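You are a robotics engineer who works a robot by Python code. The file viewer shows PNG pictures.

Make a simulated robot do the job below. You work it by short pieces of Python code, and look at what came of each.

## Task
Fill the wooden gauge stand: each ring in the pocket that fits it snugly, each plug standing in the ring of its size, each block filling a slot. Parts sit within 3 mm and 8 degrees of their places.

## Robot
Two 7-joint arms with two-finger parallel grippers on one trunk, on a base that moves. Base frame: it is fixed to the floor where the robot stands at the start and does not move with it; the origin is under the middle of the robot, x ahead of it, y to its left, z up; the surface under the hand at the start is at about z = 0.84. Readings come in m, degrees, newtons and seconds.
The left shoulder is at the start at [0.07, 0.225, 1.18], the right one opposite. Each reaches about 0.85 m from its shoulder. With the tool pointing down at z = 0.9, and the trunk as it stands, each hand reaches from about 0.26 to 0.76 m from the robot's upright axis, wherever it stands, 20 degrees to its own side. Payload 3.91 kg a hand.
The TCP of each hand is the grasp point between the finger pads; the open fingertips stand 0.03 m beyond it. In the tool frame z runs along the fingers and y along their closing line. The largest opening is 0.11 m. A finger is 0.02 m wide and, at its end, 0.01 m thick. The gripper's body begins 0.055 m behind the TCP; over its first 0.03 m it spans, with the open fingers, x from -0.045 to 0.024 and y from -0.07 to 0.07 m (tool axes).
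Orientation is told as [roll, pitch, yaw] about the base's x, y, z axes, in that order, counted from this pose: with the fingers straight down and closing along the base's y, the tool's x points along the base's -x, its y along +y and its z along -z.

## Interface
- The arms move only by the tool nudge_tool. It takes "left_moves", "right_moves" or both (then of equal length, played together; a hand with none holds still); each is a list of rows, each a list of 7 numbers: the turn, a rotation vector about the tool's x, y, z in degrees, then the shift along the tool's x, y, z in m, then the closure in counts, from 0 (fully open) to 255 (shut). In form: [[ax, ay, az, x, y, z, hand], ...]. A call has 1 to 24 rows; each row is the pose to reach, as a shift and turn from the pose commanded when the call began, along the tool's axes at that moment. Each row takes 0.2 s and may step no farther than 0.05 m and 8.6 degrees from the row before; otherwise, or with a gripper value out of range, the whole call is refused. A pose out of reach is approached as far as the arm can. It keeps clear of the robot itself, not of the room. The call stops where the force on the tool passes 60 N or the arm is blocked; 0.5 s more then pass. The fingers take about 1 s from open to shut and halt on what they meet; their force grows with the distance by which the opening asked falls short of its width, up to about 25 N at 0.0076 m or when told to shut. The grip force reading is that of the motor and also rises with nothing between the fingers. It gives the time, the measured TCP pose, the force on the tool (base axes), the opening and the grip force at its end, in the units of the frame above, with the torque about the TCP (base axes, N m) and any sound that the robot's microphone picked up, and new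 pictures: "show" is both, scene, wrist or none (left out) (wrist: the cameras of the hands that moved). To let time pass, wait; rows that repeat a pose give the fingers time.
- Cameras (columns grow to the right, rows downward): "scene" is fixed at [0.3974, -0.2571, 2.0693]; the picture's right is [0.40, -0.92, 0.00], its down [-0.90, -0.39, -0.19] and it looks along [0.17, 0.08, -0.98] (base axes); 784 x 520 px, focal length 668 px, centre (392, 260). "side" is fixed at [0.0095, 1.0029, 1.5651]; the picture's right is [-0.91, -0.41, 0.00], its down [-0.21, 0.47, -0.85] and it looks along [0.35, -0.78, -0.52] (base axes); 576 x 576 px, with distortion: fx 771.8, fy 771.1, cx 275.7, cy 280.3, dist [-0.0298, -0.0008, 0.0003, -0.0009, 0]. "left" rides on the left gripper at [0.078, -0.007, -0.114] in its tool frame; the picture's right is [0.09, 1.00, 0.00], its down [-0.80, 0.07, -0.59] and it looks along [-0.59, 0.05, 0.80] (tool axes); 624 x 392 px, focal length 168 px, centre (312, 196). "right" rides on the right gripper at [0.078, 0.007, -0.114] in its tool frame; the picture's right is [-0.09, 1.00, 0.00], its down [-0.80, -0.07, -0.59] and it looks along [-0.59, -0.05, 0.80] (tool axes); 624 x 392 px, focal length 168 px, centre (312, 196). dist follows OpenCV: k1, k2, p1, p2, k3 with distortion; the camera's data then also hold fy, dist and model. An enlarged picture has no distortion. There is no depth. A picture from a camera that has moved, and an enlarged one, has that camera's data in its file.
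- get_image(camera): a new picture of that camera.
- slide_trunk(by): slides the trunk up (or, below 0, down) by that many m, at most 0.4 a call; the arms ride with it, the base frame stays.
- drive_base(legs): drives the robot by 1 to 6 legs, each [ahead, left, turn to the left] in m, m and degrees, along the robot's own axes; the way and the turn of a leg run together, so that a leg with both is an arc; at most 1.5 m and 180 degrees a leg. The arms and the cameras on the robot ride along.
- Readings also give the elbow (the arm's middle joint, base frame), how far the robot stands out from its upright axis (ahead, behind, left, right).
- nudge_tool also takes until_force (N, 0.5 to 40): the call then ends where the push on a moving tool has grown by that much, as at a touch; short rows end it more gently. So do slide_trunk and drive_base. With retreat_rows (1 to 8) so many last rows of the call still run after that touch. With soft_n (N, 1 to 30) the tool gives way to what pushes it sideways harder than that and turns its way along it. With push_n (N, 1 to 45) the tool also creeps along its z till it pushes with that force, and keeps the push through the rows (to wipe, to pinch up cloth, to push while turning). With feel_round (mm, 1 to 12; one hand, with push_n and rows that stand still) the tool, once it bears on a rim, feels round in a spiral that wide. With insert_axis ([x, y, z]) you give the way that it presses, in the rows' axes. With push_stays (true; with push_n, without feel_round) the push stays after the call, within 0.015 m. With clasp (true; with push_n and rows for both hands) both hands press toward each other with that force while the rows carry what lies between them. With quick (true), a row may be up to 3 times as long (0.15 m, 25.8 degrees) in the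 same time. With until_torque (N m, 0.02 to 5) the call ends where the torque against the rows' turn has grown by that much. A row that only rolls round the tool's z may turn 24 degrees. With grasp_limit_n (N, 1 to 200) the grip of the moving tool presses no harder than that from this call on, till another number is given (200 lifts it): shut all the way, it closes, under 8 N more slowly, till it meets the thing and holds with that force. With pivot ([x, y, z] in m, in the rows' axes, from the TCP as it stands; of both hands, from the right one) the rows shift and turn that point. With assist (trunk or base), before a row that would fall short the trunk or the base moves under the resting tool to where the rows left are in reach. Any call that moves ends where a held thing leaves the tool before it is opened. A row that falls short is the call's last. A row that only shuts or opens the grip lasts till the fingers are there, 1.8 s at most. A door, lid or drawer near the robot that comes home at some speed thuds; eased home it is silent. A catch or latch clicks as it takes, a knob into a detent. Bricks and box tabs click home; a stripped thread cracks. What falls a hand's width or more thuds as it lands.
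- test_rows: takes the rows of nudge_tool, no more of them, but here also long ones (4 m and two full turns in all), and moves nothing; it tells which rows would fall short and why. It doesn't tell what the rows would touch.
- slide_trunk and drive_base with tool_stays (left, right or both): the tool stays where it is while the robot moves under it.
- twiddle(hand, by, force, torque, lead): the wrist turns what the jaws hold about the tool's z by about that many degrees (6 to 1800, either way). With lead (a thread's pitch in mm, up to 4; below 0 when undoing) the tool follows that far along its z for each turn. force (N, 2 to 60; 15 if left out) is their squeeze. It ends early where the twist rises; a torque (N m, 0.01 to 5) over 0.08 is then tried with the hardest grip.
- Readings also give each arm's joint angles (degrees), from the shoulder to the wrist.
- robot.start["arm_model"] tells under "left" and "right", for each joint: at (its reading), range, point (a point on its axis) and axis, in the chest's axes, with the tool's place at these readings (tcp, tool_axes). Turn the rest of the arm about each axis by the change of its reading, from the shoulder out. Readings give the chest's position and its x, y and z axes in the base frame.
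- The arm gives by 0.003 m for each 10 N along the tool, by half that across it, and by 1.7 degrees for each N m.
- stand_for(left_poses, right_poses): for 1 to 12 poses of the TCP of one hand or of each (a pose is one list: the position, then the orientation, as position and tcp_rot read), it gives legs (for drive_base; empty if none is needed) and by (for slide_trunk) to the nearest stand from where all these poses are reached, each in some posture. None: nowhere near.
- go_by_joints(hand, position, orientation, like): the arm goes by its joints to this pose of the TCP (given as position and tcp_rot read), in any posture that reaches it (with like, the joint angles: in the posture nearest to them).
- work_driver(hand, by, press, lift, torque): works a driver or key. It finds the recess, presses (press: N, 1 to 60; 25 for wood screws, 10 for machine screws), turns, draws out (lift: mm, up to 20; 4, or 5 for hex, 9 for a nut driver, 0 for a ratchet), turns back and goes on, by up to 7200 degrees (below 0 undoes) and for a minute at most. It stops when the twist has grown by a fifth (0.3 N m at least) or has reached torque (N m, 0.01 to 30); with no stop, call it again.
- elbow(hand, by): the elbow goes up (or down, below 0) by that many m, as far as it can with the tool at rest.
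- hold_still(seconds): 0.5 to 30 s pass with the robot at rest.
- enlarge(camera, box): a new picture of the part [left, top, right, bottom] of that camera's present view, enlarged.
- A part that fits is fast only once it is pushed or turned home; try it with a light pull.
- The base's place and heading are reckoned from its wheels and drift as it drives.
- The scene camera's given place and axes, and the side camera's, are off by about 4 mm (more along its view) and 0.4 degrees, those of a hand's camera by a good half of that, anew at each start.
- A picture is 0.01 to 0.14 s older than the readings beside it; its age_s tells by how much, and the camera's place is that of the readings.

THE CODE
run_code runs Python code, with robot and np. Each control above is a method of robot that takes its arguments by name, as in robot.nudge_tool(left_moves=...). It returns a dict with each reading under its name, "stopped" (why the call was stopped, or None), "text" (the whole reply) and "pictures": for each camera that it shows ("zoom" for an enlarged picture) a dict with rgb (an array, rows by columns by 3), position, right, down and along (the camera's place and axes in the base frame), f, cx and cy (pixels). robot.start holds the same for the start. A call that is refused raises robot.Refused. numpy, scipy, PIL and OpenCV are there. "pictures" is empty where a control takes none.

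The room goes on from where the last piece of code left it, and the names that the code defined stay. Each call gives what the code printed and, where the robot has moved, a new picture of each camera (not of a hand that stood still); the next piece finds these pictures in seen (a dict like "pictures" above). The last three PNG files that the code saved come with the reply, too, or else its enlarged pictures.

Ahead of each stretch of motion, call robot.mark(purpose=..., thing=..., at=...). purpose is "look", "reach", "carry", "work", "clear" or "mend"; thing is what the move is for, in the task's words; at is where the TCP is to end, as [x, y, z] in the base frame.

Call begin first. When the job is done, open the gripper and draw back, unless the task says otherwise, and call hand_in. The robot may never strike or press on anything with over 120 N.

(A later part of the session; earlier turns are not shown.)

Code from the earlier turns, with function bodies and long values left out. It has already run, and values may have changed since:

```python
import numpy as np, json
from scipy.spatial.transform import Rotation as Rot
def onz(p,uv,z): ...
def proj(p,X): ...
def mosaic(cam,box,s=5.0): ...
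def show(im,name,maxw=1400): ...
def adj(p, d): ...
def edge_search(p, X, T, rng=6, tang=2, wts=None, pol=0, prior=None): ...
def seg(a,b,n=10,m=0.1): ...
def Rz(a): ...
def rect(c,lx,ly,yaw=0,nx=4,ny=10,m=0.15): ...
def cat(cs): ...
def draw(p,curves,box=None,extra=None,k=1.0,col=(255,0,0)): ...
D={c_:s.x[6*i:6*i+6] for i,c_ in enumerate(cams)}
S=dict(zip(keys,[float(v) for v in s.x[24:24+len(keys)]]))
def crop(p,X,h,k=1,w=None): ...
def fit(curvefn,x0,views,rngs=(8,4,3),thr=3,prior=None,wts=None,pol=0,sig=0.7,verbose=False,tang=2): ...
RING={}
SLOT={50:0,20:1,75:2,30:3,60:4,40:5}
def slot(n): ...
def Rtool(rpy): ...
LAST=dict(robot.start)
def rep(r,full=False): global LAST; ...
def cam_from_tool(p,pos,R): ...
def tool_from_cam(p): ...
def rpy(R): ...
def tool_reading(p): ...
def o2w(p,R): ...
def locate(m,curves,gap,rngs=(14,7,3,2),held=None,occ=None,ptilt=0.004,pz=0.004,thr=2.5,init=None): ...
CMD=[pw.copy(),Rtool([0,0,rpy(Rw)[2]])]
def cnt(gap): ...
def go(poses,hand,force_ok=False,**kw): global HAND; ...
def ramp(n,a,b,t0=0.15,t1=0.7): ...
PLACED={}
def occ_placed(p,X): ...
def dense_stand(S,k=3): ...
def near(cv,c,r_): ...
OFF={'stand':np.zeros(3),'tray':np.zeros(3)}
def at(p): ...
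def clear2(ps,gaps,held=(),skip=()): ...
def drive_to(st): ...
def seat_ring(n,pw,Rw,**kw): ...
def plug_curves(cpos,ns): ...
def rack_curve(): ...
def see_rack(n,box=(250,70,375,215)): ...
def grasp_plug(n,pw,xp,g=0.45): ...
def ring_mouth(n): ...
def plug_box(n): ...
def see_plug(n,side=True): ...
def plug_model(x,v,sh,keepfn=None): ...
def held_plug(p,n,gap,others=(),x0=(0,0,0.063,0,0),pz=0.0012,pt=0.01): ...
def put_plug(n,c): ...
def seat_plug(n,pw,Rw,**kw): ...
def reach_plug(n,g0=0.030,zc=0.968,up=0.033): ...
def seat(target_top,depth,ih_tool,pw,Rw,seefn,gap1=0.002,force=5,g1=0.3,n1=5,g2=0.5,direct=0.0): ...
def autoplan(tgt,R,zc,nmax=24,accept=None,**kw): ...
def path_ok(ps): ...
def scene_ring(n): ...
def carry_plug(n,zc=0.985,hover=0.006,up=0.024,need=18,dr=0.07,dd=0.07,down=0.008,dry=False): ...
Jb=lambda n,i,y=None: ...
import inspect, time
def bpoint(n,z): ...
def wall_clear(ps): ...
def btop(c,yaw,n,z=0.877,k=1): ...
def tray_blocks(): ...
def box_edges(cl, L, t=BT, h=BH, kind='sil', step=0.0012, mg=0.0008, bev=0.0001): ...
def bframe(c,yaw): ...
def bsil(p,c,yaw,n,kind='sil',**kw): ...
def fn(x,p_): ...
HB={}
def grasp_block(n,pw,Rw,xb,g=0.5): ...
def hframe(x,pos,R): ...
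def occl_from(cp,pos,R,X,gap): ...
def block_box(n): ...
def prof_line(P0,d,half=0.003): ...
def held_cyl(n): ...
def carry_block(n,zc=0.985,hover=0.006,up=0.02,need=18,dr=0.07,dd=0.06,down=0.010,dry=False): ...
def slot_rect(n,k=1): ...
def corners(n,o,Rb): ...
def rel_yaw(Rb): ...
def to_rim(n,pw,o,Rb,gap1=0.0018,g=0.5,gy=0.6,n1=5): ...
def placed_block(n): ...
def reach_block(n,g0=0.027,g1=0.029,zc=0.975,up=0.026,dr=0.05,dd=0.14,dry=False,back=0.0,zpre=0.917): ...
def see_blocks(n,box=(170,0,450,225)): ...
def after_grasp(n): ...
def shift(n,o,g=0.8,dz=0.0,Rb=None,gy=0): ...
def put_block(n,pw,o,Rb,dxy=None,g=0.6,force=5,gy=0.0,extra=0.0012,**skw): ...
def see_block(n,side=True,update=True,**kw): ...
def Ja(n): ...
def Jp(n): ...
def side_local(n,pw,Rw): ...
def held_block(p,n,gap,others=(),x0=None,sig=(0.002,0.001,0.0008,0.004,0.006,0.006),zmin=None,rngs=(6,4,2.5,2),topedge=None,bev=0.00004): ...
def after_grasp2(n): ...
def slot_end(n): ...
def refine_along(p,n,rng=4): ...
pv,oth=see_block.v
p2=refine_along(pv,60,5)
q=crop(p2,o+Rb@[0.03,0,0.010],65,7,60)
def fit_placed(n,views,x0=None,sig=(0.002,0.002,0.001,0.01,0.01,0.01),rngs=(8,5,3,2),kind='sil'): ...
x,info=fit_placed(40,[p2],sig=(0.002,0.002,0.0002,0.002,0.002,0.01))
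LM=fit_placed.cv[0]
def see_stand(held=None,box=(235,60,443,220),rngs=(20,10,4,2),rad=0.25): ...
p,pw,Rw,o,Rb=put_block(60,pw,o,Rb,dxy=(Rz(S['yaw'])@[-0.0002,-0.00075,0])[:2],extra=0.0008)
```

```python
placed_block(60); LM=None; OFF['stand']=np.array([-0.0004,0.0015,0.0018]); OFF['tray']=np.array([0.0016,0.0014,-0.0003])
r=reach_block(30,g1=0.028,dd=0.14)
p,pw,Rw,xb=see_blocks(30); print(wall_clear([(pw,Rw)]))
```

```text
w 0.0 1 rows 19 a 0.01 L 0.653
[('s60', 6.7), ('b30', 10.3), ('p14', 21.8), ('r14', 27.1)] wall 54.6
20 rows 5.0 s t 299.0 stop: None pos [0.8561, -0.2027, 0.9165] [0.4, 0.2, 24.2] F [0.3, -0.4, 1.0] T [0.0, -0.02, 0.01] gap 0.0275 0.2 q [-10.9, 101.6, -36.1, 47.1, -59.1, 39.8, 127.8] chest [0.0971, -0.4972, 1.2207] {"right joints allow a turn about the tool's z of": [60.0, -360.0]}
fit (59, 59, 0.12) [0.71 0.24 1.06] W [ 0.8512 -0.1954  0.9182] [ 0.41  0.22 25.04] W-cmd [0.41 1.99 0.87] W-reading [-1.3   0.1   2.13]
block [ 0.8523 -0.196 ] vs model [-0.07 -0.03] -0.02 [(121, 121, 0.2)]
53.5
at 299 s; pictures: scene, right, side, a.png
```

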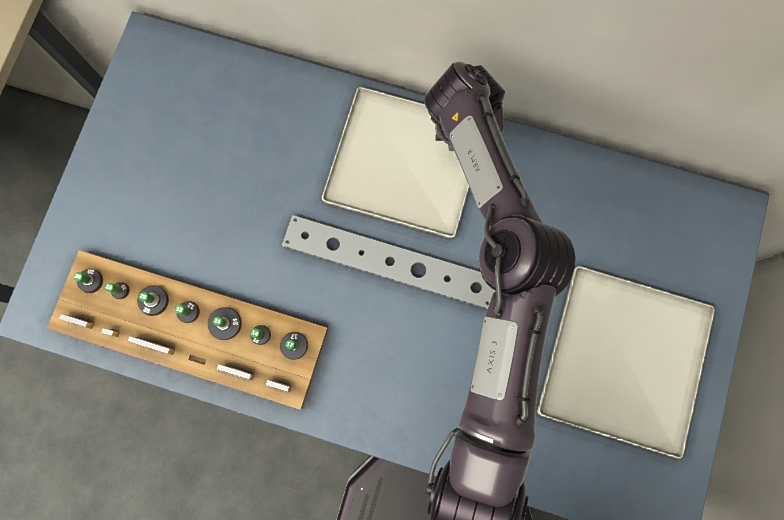

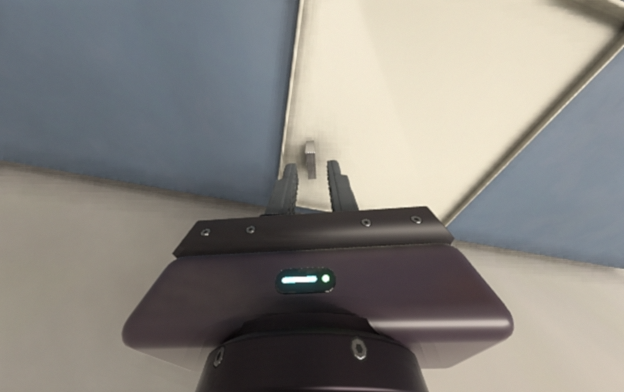

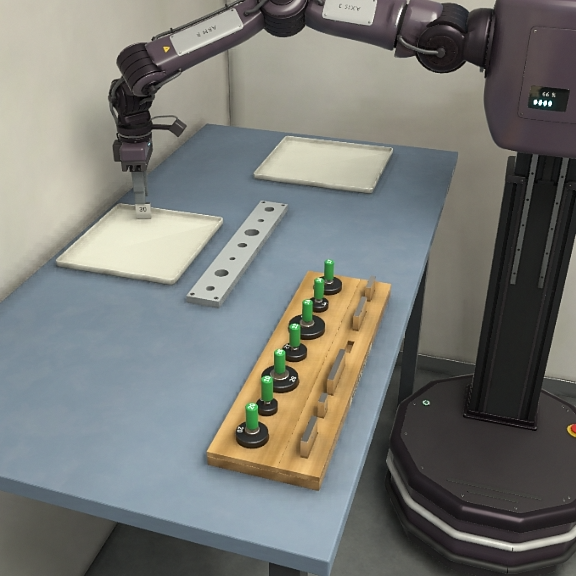

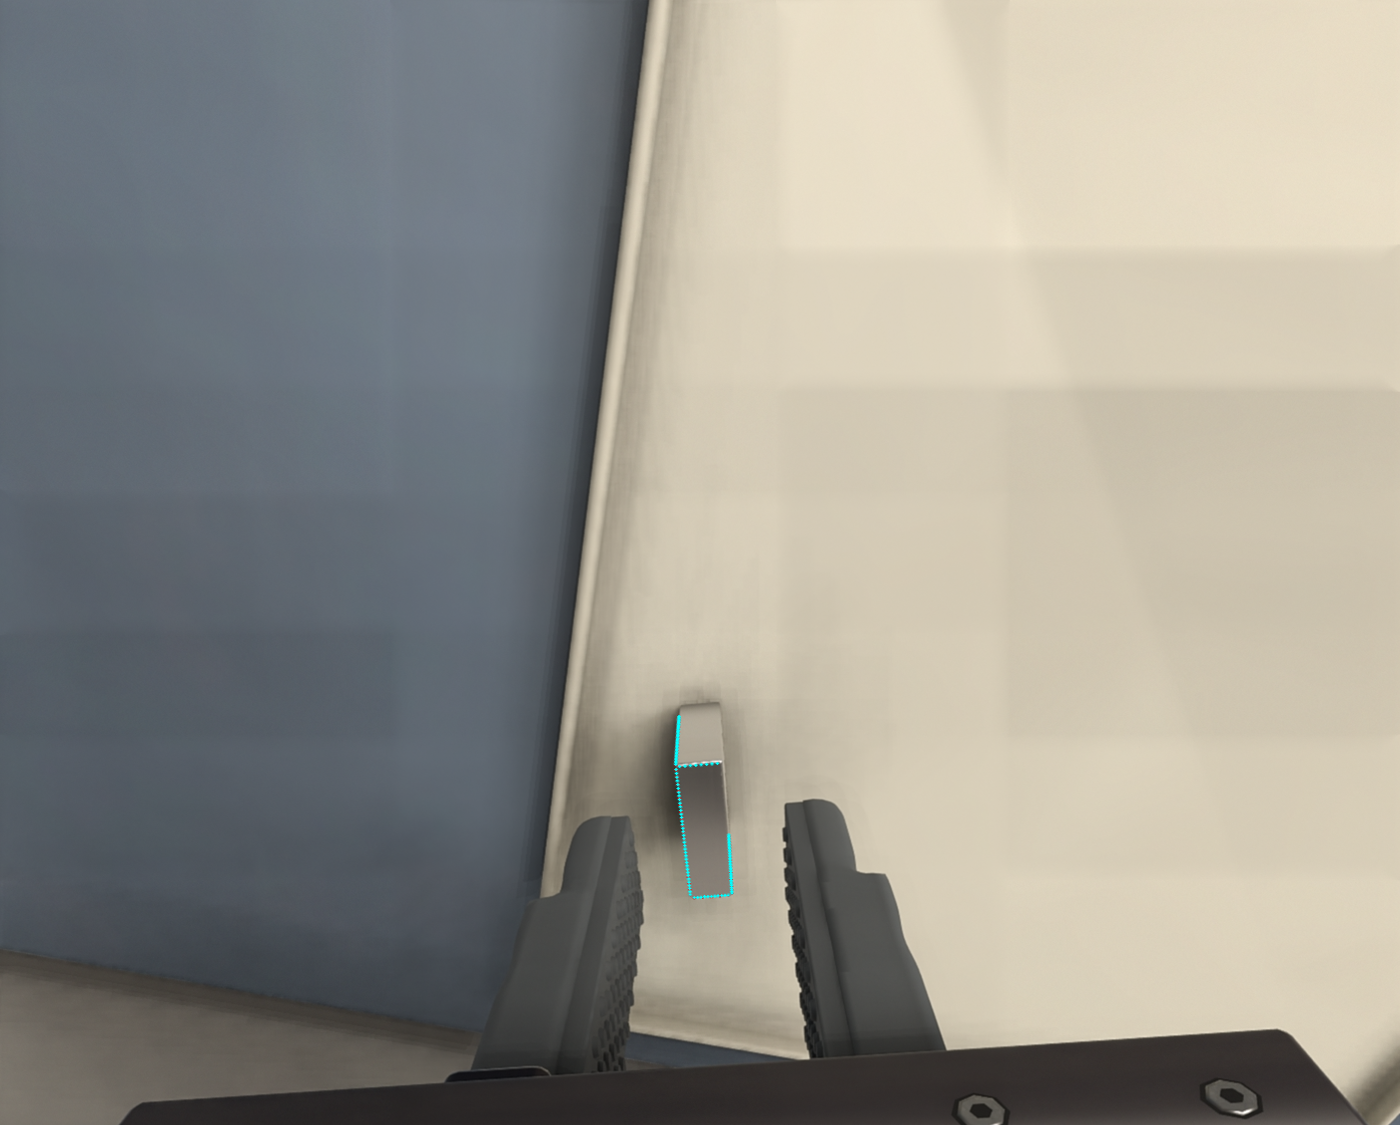

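```python
ray_=np.r_[xb[:2],0.877]-p['position']; pw=pw+ray_*(0.9163-pw[2])/ray_[2]; print(pw)
grasp_block(30,pw,Rw,xb,g=0.5)
after_grasp2(30)
DY=0.1
ps=carry_block(30,hover=0.007,dry=True)
for p_,R_ in ps[-9:]: print(p_,rpy(R_)[2].round(1))
```

```text
[ 0.8521 -0.1951  0.9163]
[('b30', 6.2), ('r17', 423.0), ('p17', 439.7)] 54.6
5 rows 2.0 s t 301.0 stop: None pos [0.8565, -0.2019, 0.8875] [0.3, -0.1, 23.9] F [-0.2, 0.4, -0.2] T [0.02, 0.0, 0.0] gap 0.0082 24.9 q [-19.7, 99.1, -29.6, 46.0, -55.1, 39.2, 130.3] chest [0.0973, -0.497, 1.2206] {"right joints allow a turn about the tool's z of": [50.0, -360.0]}
in hand [ 0.17 -0.27 45.61] [-0.   -0.01  0.  ] [(60, 60, 0.08)]
    23 [('s60', 21.2), ('p24', 23.9), ('p14', 25.4)]
w 0.0 1 rows 23 a 0.0075 L 0.725
[('s60', 21.2), ('p24', 23.9), ('p14', 25.4)] 54.6
[0.4422 0.0106 0.985 ] 81.6
[0.4037 0.0302 0.985 ] 86.7
[0.3714 0.0467 0.985 ] 90.5
[0.3457 0.0598 0.9835] 93.1
[0.325  0.0704 0.9723] 94.8
[0.3103 0.0778 0.9523] 95.9
[0.3046 0.0808 0.9327] 96.3
[0.3039 0.0811 0.9191] 96.4
[0.3039 0.0811 0.9126] 96.4
at 301 s; pictures: scene, right, side, a.png
```

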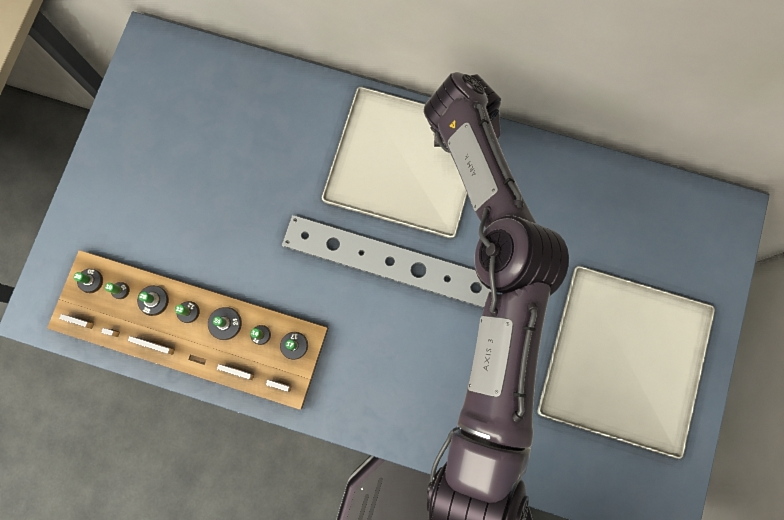

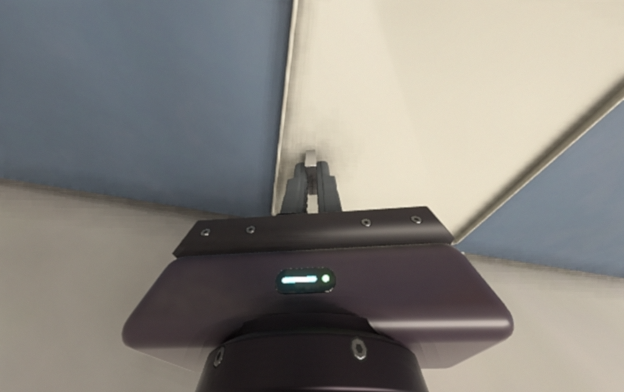

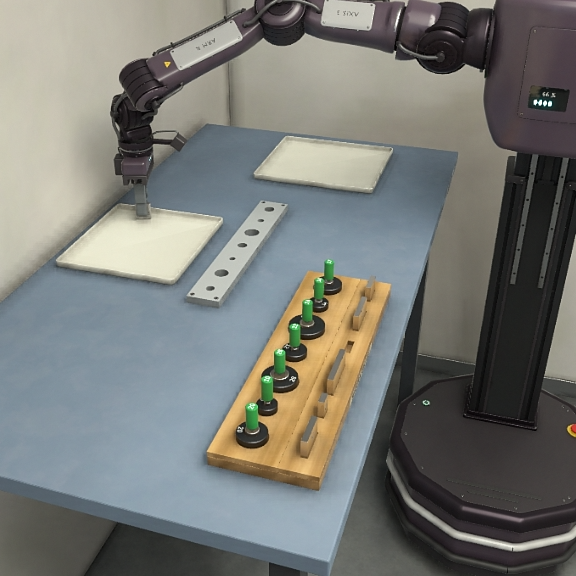

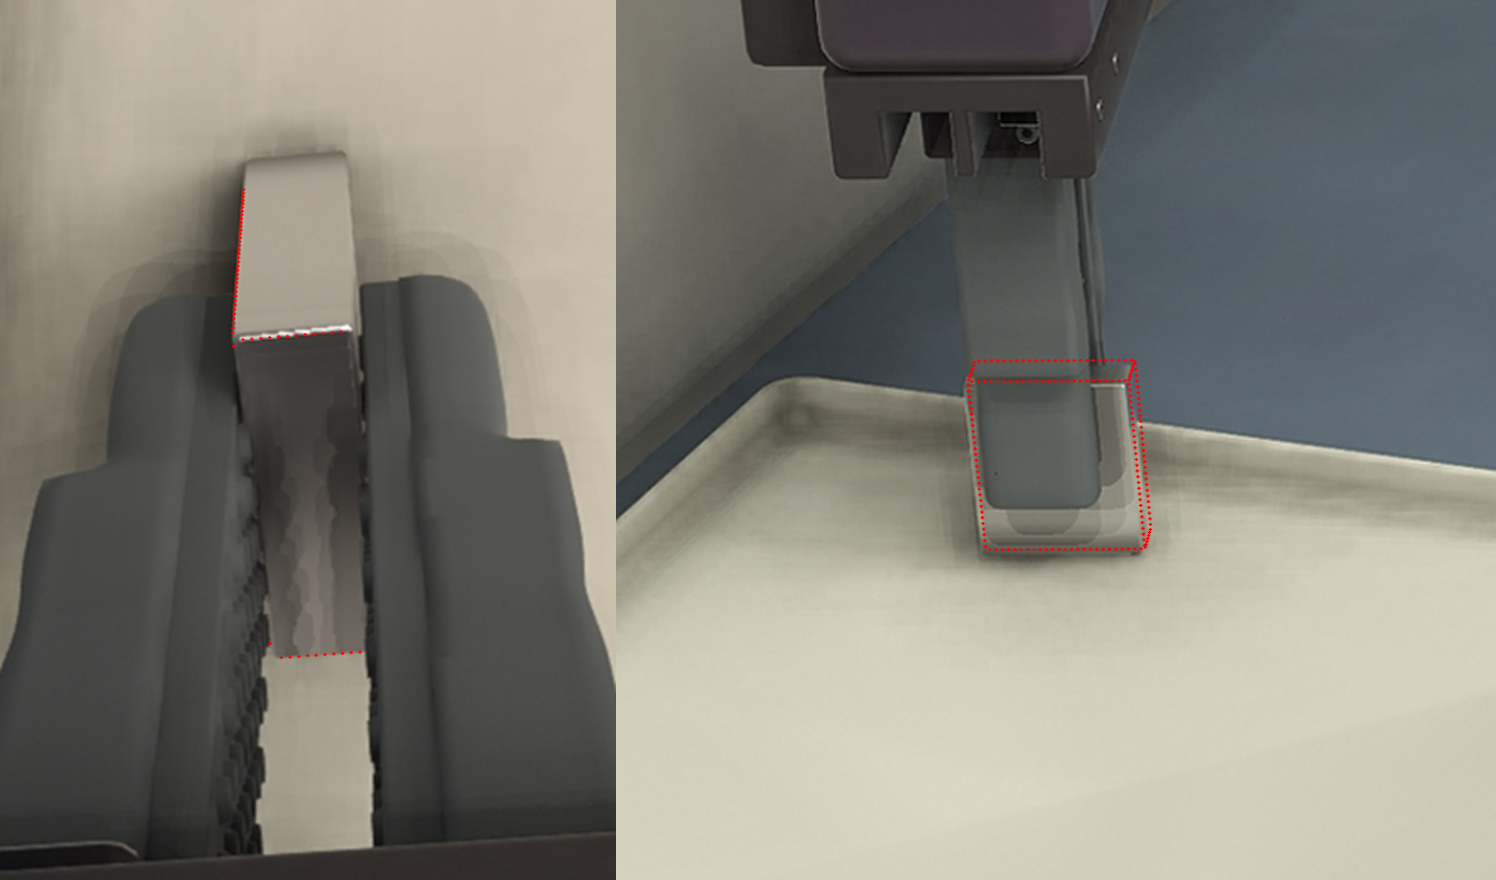

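```python
HB[30][1]=-0.0001
r=carry_block(30,hover=0.007)
p,pw,Rw,o,Rb=see_block(30,update=False)
pv,oth=see_block.v; p2=refine_along(pv,30,6 if locate.sd[1]>0.001 else 3); pw,Rw=tool_from_cam(p2); print((pw-CMD[0])*1000)
for kw in [dict(),dict(others=oth)]:
    x,info,o,Rb=held_block(p2,30,0.0082,**kw)
    print((x[:3]*1000).round(2),np.degrees(x[3:]).round(2),info,((o-slot(30))@Rz(S['yaw'])*1000).round(2),round(rel_yaw(Rb),2))
q=crop(p2,o+Rb@[0.015,0,0.010],65,7,60); show(draw(q,held_block.curves[:1],[0,0,840,910],extra=proj(q,slot_rect(30)[0])),'b')
```

```text
w 0.0 1 rows 23 a 0.0075 L 0.725
[('s60', 21.2), ('p24', 23.9), ('p14', 25.4)] 54.6
23 rows 5.0 s t 306.0 stop: None pos [0.3125, 0.0833, 0.9156] [0.1, -0.3, 95.3] F [-0.5, -0.2, -0.6] T [-0.01, -0.03, 0.03] gap 0.0082 24.9 q [-65.6, 146.0, 40.4, 83.6, -56.2, 23.2, 138.9] chest [0.0944, -0.4963, 1.2212] {"right joints allow a turn about the tool's z of": [30.0, -310.0]}
fit (135, 135, 0.08) [0.37 0.11 0.22] W [0.3039 0.0832 0.9151] [ 0.01 -0.37 96.23] W-cmd [-0.15  2.04  2.55] W-reading [-0.36 -0.08 -0.42]
in hand [ 1.14 -0.08 43.94] [ 0.02 -0.45  0.03] [(66, 65, 0.1), (93, 91, 0.26)] [0.05 0.02 0.05] [0.07 0.12 0.06]
off across/along/up [ 0.27 -0.17  9.42] roll/pitch/yaw [ 0.    0.81 -0.28]
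along fix [np.float64(0.01), np.float64(0.0)] 16
[-0.151   2.0361  2.5535]
[ 0.83 -0.07 44.8 ] [-0.11  0.1  -0.16] [(66, 65, 0.07)] [0.27 0.13 8.56] -0.08
[ 1.14 -0.08 43.94] [ 0.02 -0.44  0.04] [(66, 65, 0.1), (93, 91, 0.26)] [ 0.27 -0.18  9.42] -0.28
at 306 s; pictures: scene, right, side, a.png, b.png
```

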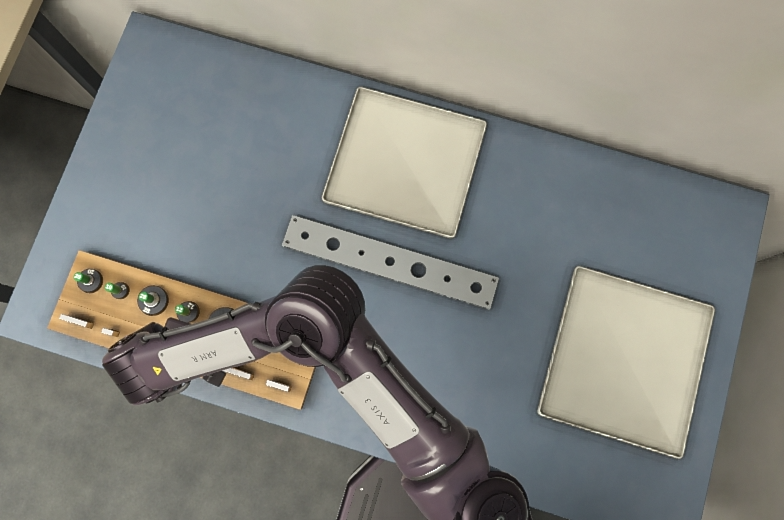

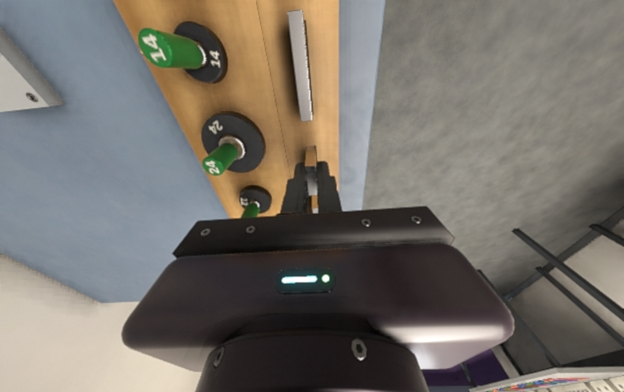

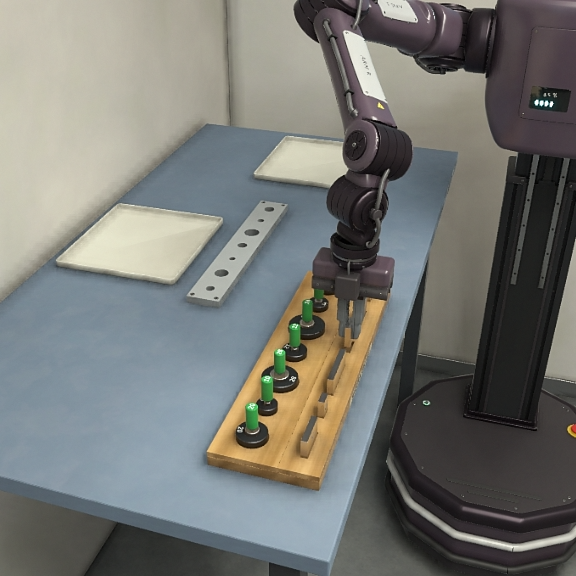

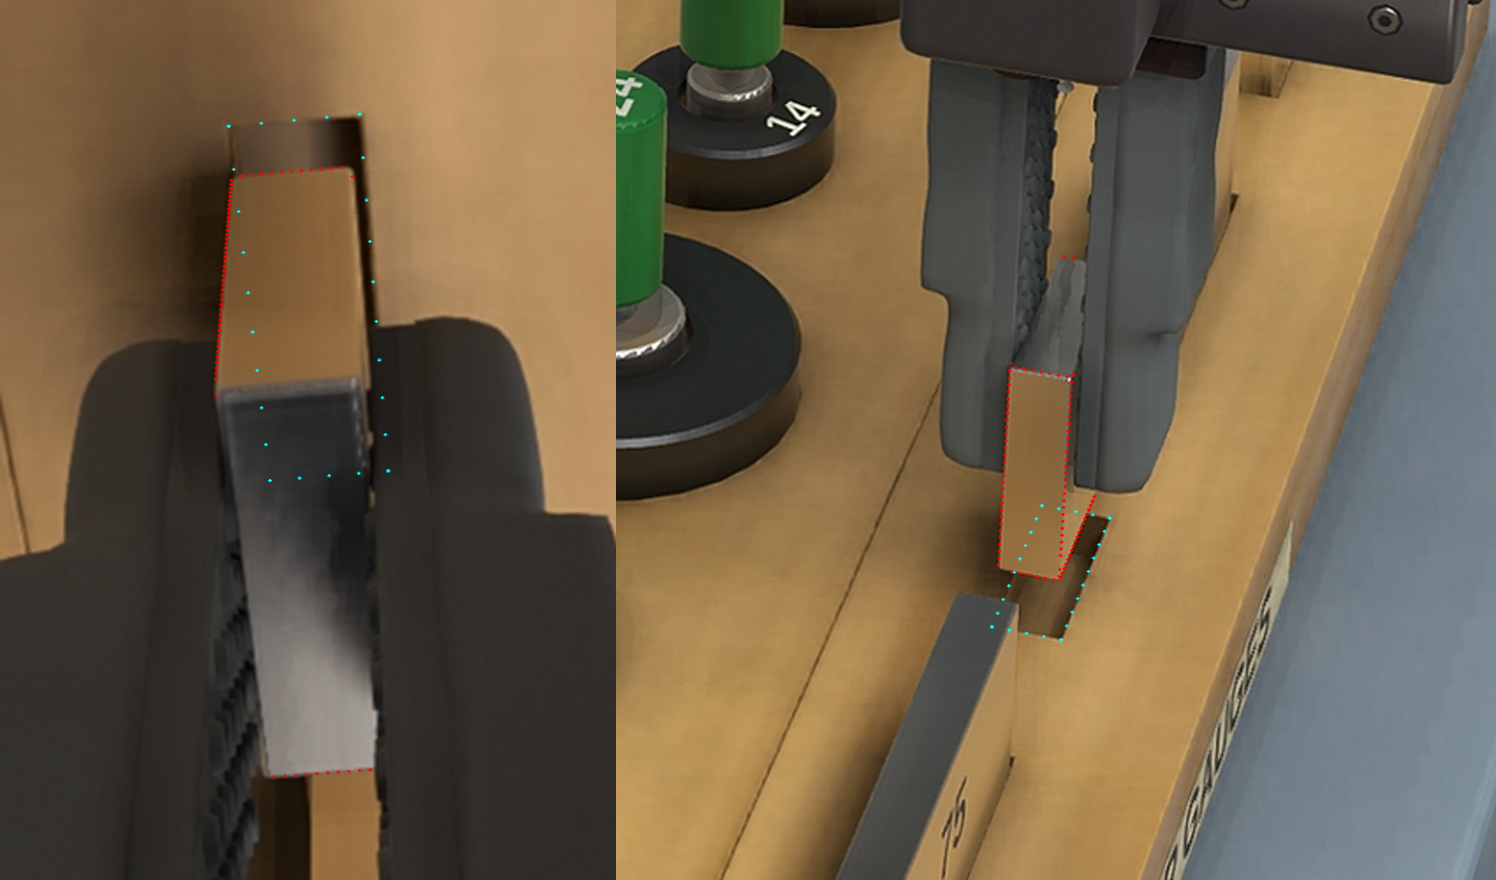

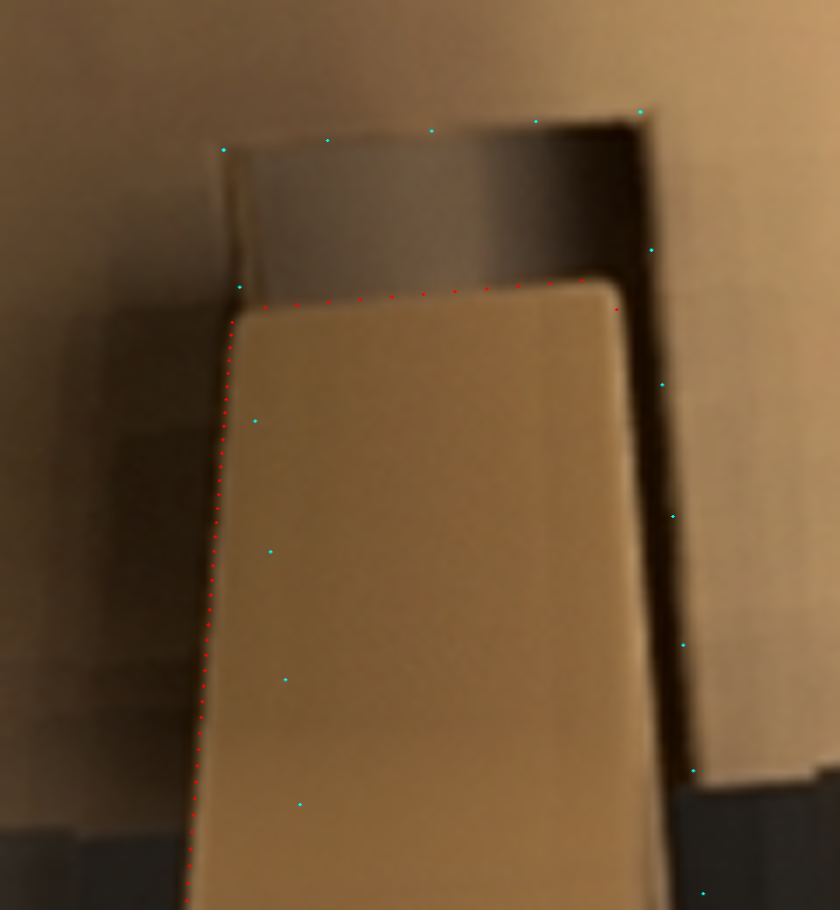

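```python
HB[30]=x
p,pw,Rw,o,Rb=put_block(30,pw,o,Rb,dxy=(Rz(S['yaw'])@[-0.00015,0.0003,0])[:2],extra=0.001,gy=0.5)
```

```text
step [ -0.18   0.28 -17.42]
Traceback (most recent call last):
  File "code141", line 2, in <module>
    p,pw,Rw,o,Rb=put_block(30,pw,o,Rb,dxy=(Rz(S['yaw'])@[-0.00015,0.0003,0])[:2],extra=0.001,gy=0.5)
                 ~~~~~~~~~^^^^^^^^^^^^^^^^^^^^^^^^^^^^^^^^^^^^^^^^^^^^^^^^^^^^^^^^^^^^^^^^^^^^^^^^^^
  File "code116", line 7, in put_block
    r=go(ps,HAND,until_force=force)
  File "code33", line 56, in go
    if 'every row is in reach' not in t and not force_ok: raise RuntimeError(t)
                                                          ^^^^^^^^^^^^^^^^^^^^^
RuntimeError: right hand would fall short: row 4, 5, 6, 7 (row 4: joint 1, 2 at its end (1 is at the shoulder); short by 0.004 m and 0.0 degrees; another posture of the arm reaches the last pose; with assist the robot looks for a place from which the rows are in reach)
at 306 s; pictures: scene, side
```

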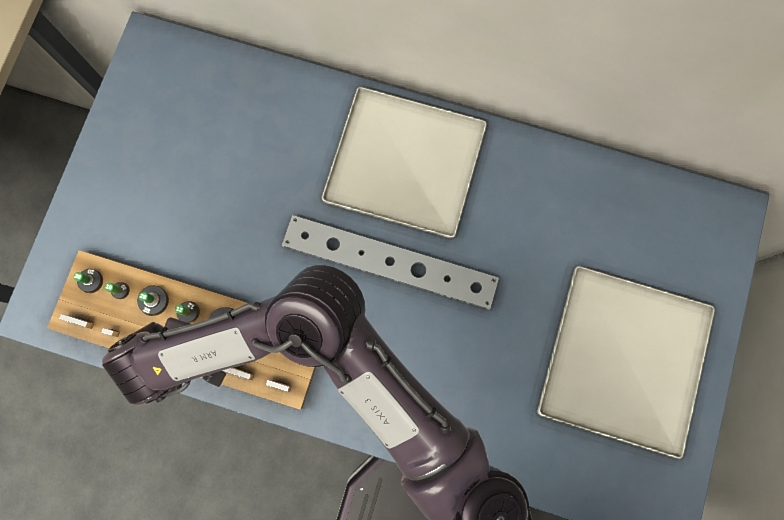

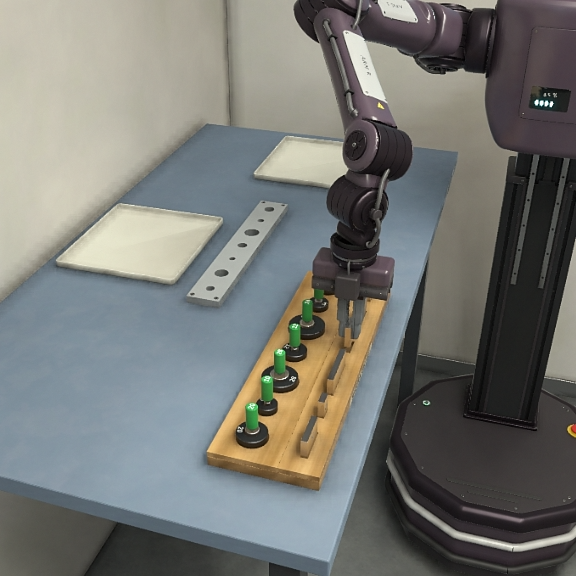

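```python
z0=LAST['chest position'][2]; pw0=pw.copy()
robot.mark(purpose='carry',thing='block 30',at=at(pw-[0,0,0.0174]))
r=rep(robot.slide_trunk(by=-0.0188,until_force=5)); print(r['text'][:300])
time.sleep(1)
CMD[0][2]+=LAST['chest position'][2]-z0
p,pw,Rw,o,Rb=see_block(30,sig=(0.0003,0.0003,0.0002,0.003,0.003,0.004),update=False)
```

```text
t 307.9 stop: None pos [0.311, 0.0841, 0.9004] [0.1, -0.5, 95.2] F [-0.6, 1.6, 3.0] T [0.02, 0.0, 0.03] gap 0.0082 25.2 q [-65.4, 146.0, 40.3, 83.8, -56.2, 23.1, 139.0] chest [0.0927, -0.4962, 1.2033] {}
clock: 307.9
left_position: [-0.133, -0.0426, 1.2048]
left_tcp_rot: [0.0, 0.1, 96.2]
left_ft_force: [0.8, 0.6, 0.3]
left_wrist_torque: [-0.04, 0.0, -0.02]
left_finger_gap: 0.11
left_grasp_force: 0.0
left_joint angles: [151.1, 23.2, -130.8, 90.8, -83.6, 53.4, 139.8]
left_elbow: [-0.2567, -0.3234, 1.4
fit (98, 98, 0.07) [ 2.28 19.87  0.22] W [0.3035 0.0815 0.8979] [ 0.02 -0.49 96.23] W-cmd [-0.5   0.37  3.25] W-reading [-1.23  0.05 -0.09]
in hand [ 0.86 -0.08 44.56] [-0.14 -0.35  0.11] [(45, 45, 0.15), (50, 48, 0.21)] [0.09 0.04 0.06] [0.1  0.14 0.07]
off across/along/up [-0.27 -1.42 -8.4 ] roll/pitch/yaw [-0.16  0.84 -0.36]
at 308 s; pictures: scene, right, left, side, a.png
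```

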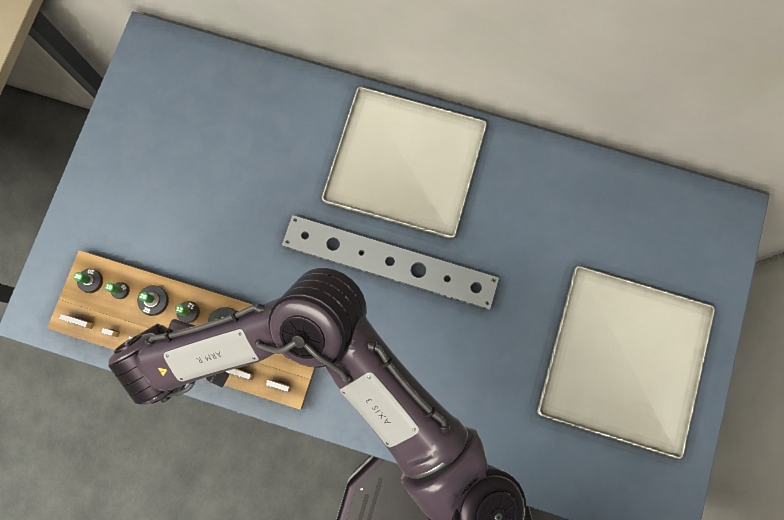

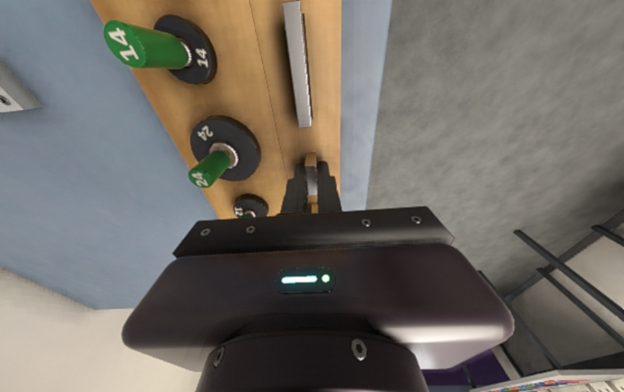

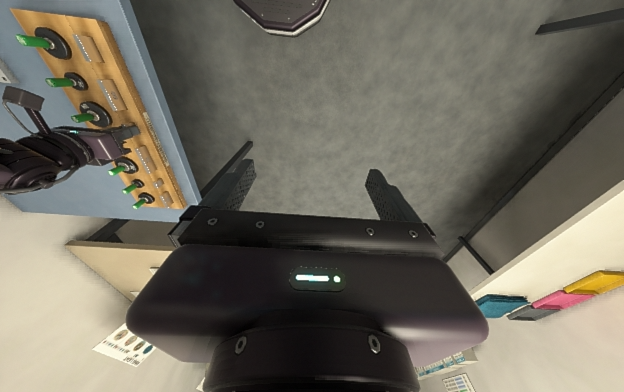

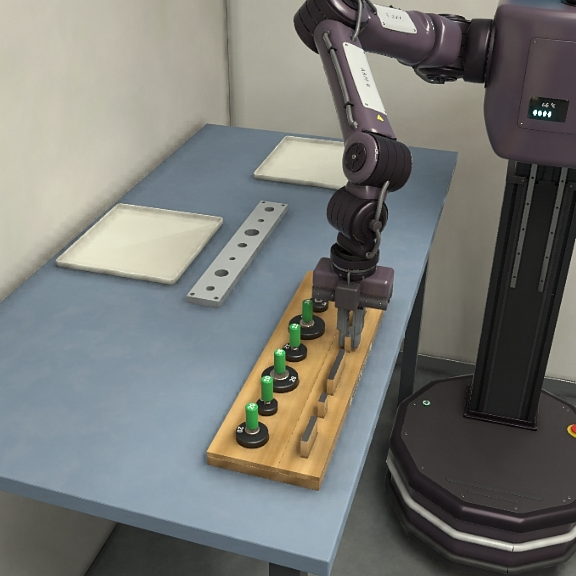

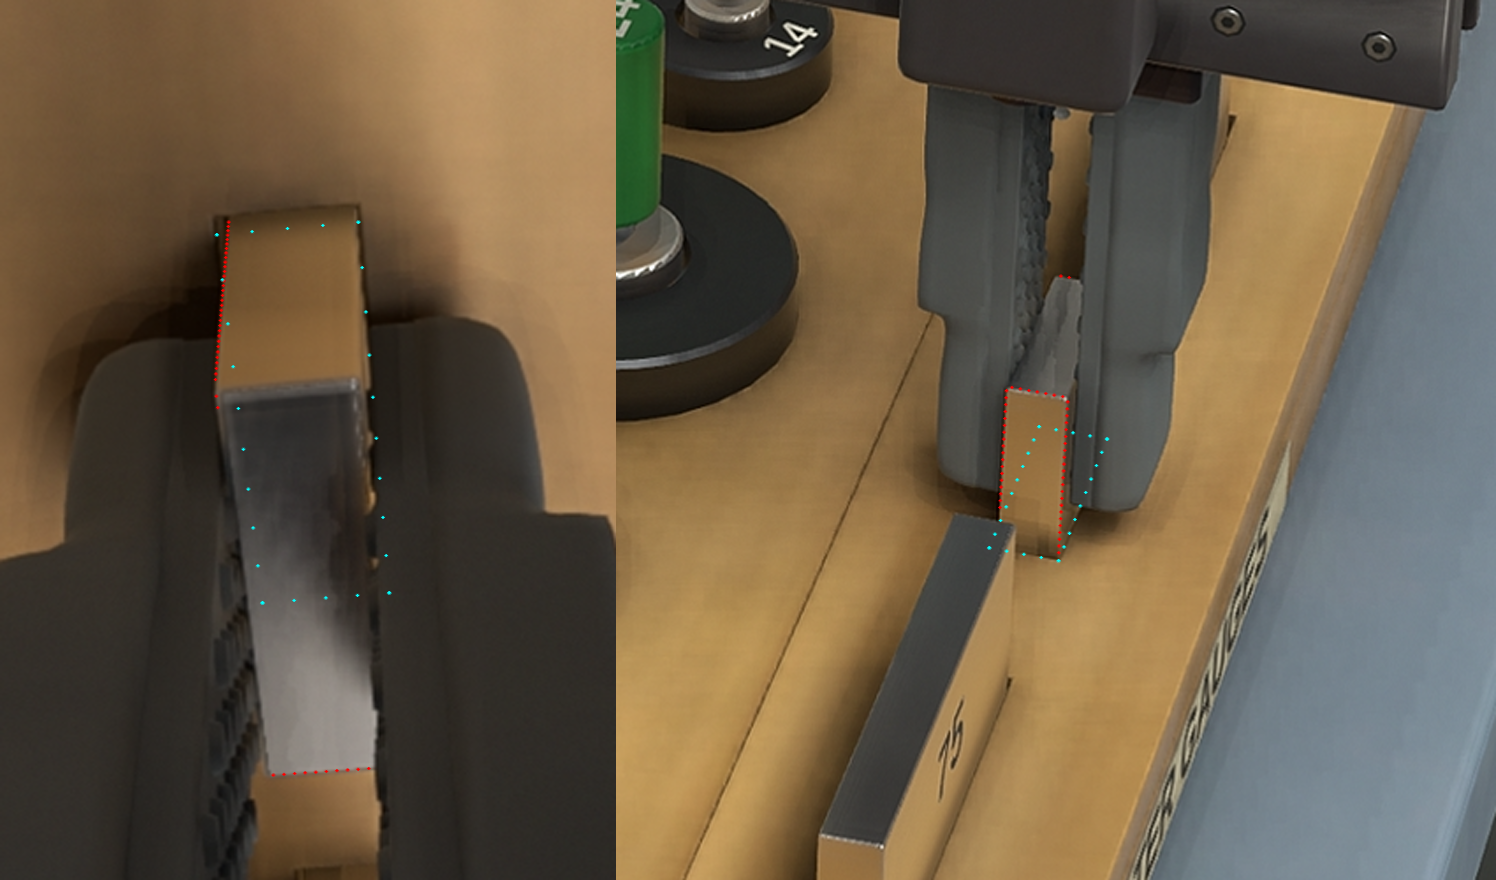

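```python
placed_block(30)
tgt=np.array([0.55,-0.17,1.06]); R=Rtool([0,0,60])
ps=autoplan(tgt,R,1.06,23,up=0.045,down=0,dr=0.16,dd=0.05,a0=0.008)
h0=cnt(0.028); hs=[h0]+ramp(len(ps),h0,0,0.4,0.9); ps=[(CMD[0].copy(),CMD[1])]+ps
cl=clear2(ps,[0.11*(1-h/255) for h in hs]); print(cl,wall_clear(ps)); assert cl[0][1]>4
for (p_,R_),h in zip(ps,hs): print(p_,rpy(R_)[2].round(1),h)
robot.mark(purpose='clear',thing='block 30',at=at(tgt))
r=go(ps,hs)
```

```text
w 0.0 1 rows 15 a 0.008 L 0.458
[('s30', 7.4), ('r24', 17.7), ('p24', 33.4), ('s60', 33.6)] 332.0
[0.304  0.0811 0.8947] 96.4 190
[0.304  0.0811 0.9017] 96.4 190
[0.304  0.0811 0.9166] 96.4 190
[0.304  0.0811 0.9394] 96.4 190
[0.3076 0.0776 0.9696] 96.1 190
[0.32   0.0648 1.0017] 95.0 190
[0.3415 0.0429 1.0295] 92.5 190
[0.3708 0.013  1.0498] 88.1 181
[ 0.4039 -0.0208  1.0593] 82.4 157
[ 0.4377 -0.0553  1.06  ] 76.2 123
[ 0.4701 -0.0884  1.06  ] 70.4 86
[ 0.4972 -0.1161  1.06  ] 66.1 49
[ 0.5187 -0.1381  1.06  ] 63.1 20
[ 0.5347 -0.1544  1.06  ] 61.3 2
[ 0.5451 -0.165   1.06  ] 60.4 0
[ 0.55 -0.17  1.06] 60.0 0
16 rows 4.9 s t 312.8 stop: None pos [0.5579, -0.1691, 1.0633] [0.5, 0.0, 59.1] F [-1.0, -0.3, 0.5] T [0.03, 0.02, 0.0] gap 0.1095 0.0 q [29.5, 133.1, -34.7, 120.9, -70.9, 32.4, 139.9] chest [0.0944, -0.4982, 1.2046] {"right joints allow a turn about the tool's z of": [30.0, -310.0]}
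at 313 s; pictures: scene, right, side
```

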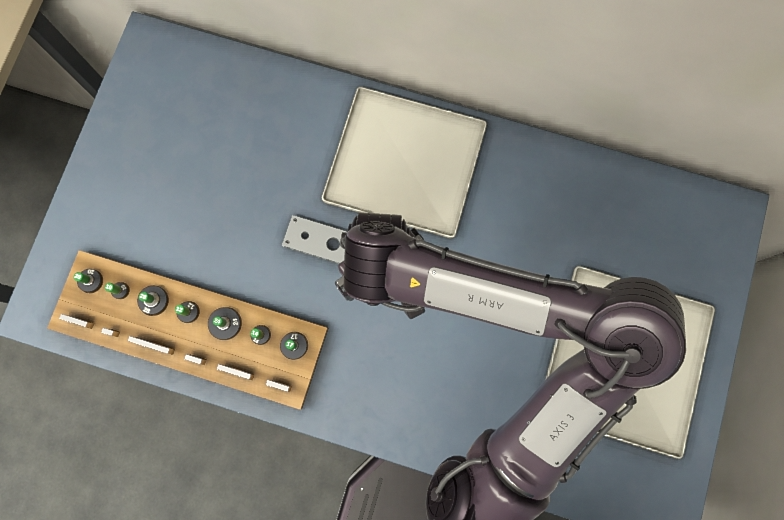

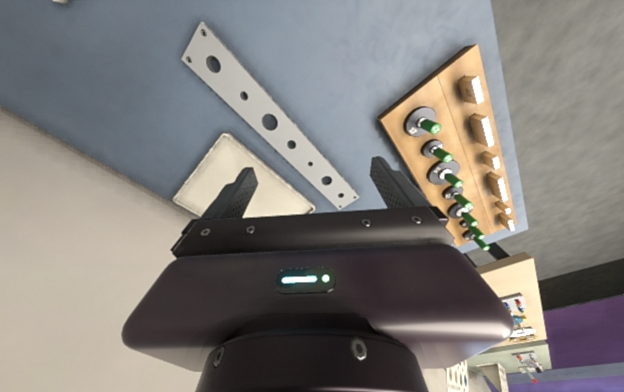

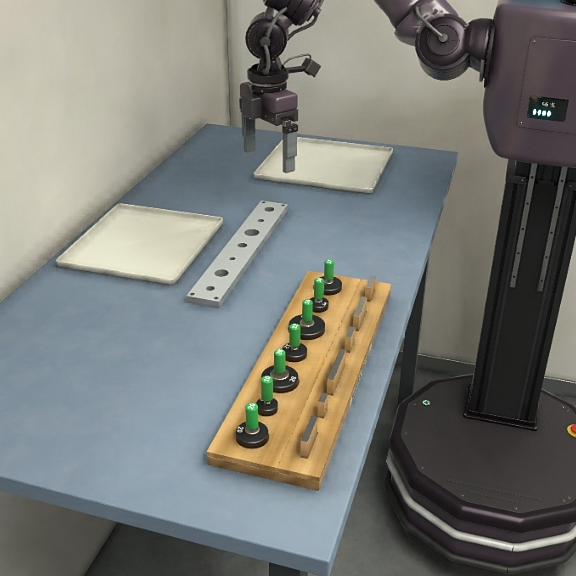

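```python
VS=adj(mosaic('scene',(35,235,340,420),5),D['scene']); VD=adj(mosaic('side',(195,245,405,500),5),D['side'])
cv=cat(rect((S['x'],S['y'],S['z']),S['W'],S['L'],S['yaw'],30,90,0.02)); kk={id(v):~occ_placed(v,cv[0]) for v in(VS,VD)}
c0_=np.array([S['x'],S['y'],0])
x,info=fit(lambda x,v:((cv[0][kk[id(v)]]-c0_)@Rz(x[2]).T+c0_+[x[0],x[1],0],cv[1][kk[id(v)]]),[0,0,0],[VS,VD],(5,3,2)); print('stand shift mm',(x[:2]*1000).round(2),'deg',np.degrees(x[2]).round(3),info)
cS=[];cD=[]
for n in [50,20,75,30,60,40]:
    x,info=fit_placed(n,[VS,VD],sig=(0.002,0.002,0.002,0.03,0.03,0.03),rngs=(5,3,2)); print('block',n,(x[:3]*1000).round(1),np.degrees(x[3:]).round(1),info); cS.append(fit_placed.cv[0]); cD.append(fit_placed.cv[1])
print(RING)
show(draw(VS,cS,[0,0,1525,925]),'a',1525); show(draw(VD,cD,[0,0,1050,1275]),'b')
```

```text
stand shift mm [-0.04  0.03] deg -0.003 [(240, 240, 0.09), (232, 232, 0.07)]
block 50 [ 0.3 -0.6 -0.2] [-0.5  0.2  0.1] [(106, 73, 0.56), (125, 125, 0.21)]
block 20 [-0.5  0.4 -0.1] [-0.2  1.   1.1] [(82, 57, 0.55), (88, 84, 0.29)]
block 75 [-0.5 -0.2 -0.3] [-0.7 -0.1  0. ] [(145, 125, 0.4), (157, 157, 0.21)]
block 30 [-0.6 -1.1 -0.3] [-0.4 -0.8  0. ] [(88, 74, 0.29), (91, 91, 0.18)]
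block 60 [-1.6 -0.5 -0.2] [-3.6 -0.1  0.2] [(142, 129, 0.24), (118, 102, 0.21)]
block 40 [-1.5 -0.  -0.1] [-3.3  0.3  0.1] [(117, 112, 0.27), (93, 81, 0.23)]
{17: {'c': array([ 0.6813, -0.5354]), 'd': 0.048, 'placed': array([ 0.3956, -0.0647])}, 12: {'c': array([ 0.6142, -0.5724]), 'd': 0.038, 'placed': array([0.3724, 0.136 ])}, 10: {'c': array([ 0.5646, -0.5233]), 'd': 0.03, 'placed': array([0.3578, 0.2649])}, 20: {'c': array([ 0.5099, -0.5366]), 'd': 0.043, 'placed': array([0.3518, 0.3237])}, 24: {'c': array([ 0.5622, -0.6627]), 'd': 0.058, 'placed': array([0.3806, 0.066 ])}, 28: {'c': array([ 0.671 , -0.6605]), 'd': 0.053, 'placed': array([0.366 , 0.2029])}, 14: {'c': array([ 0.7397, -0.7111]), 'd': 0.034, 'placed': array([ 0.3886, -0.0022])}}
at 313 s; pictures: a.png, b.png
```

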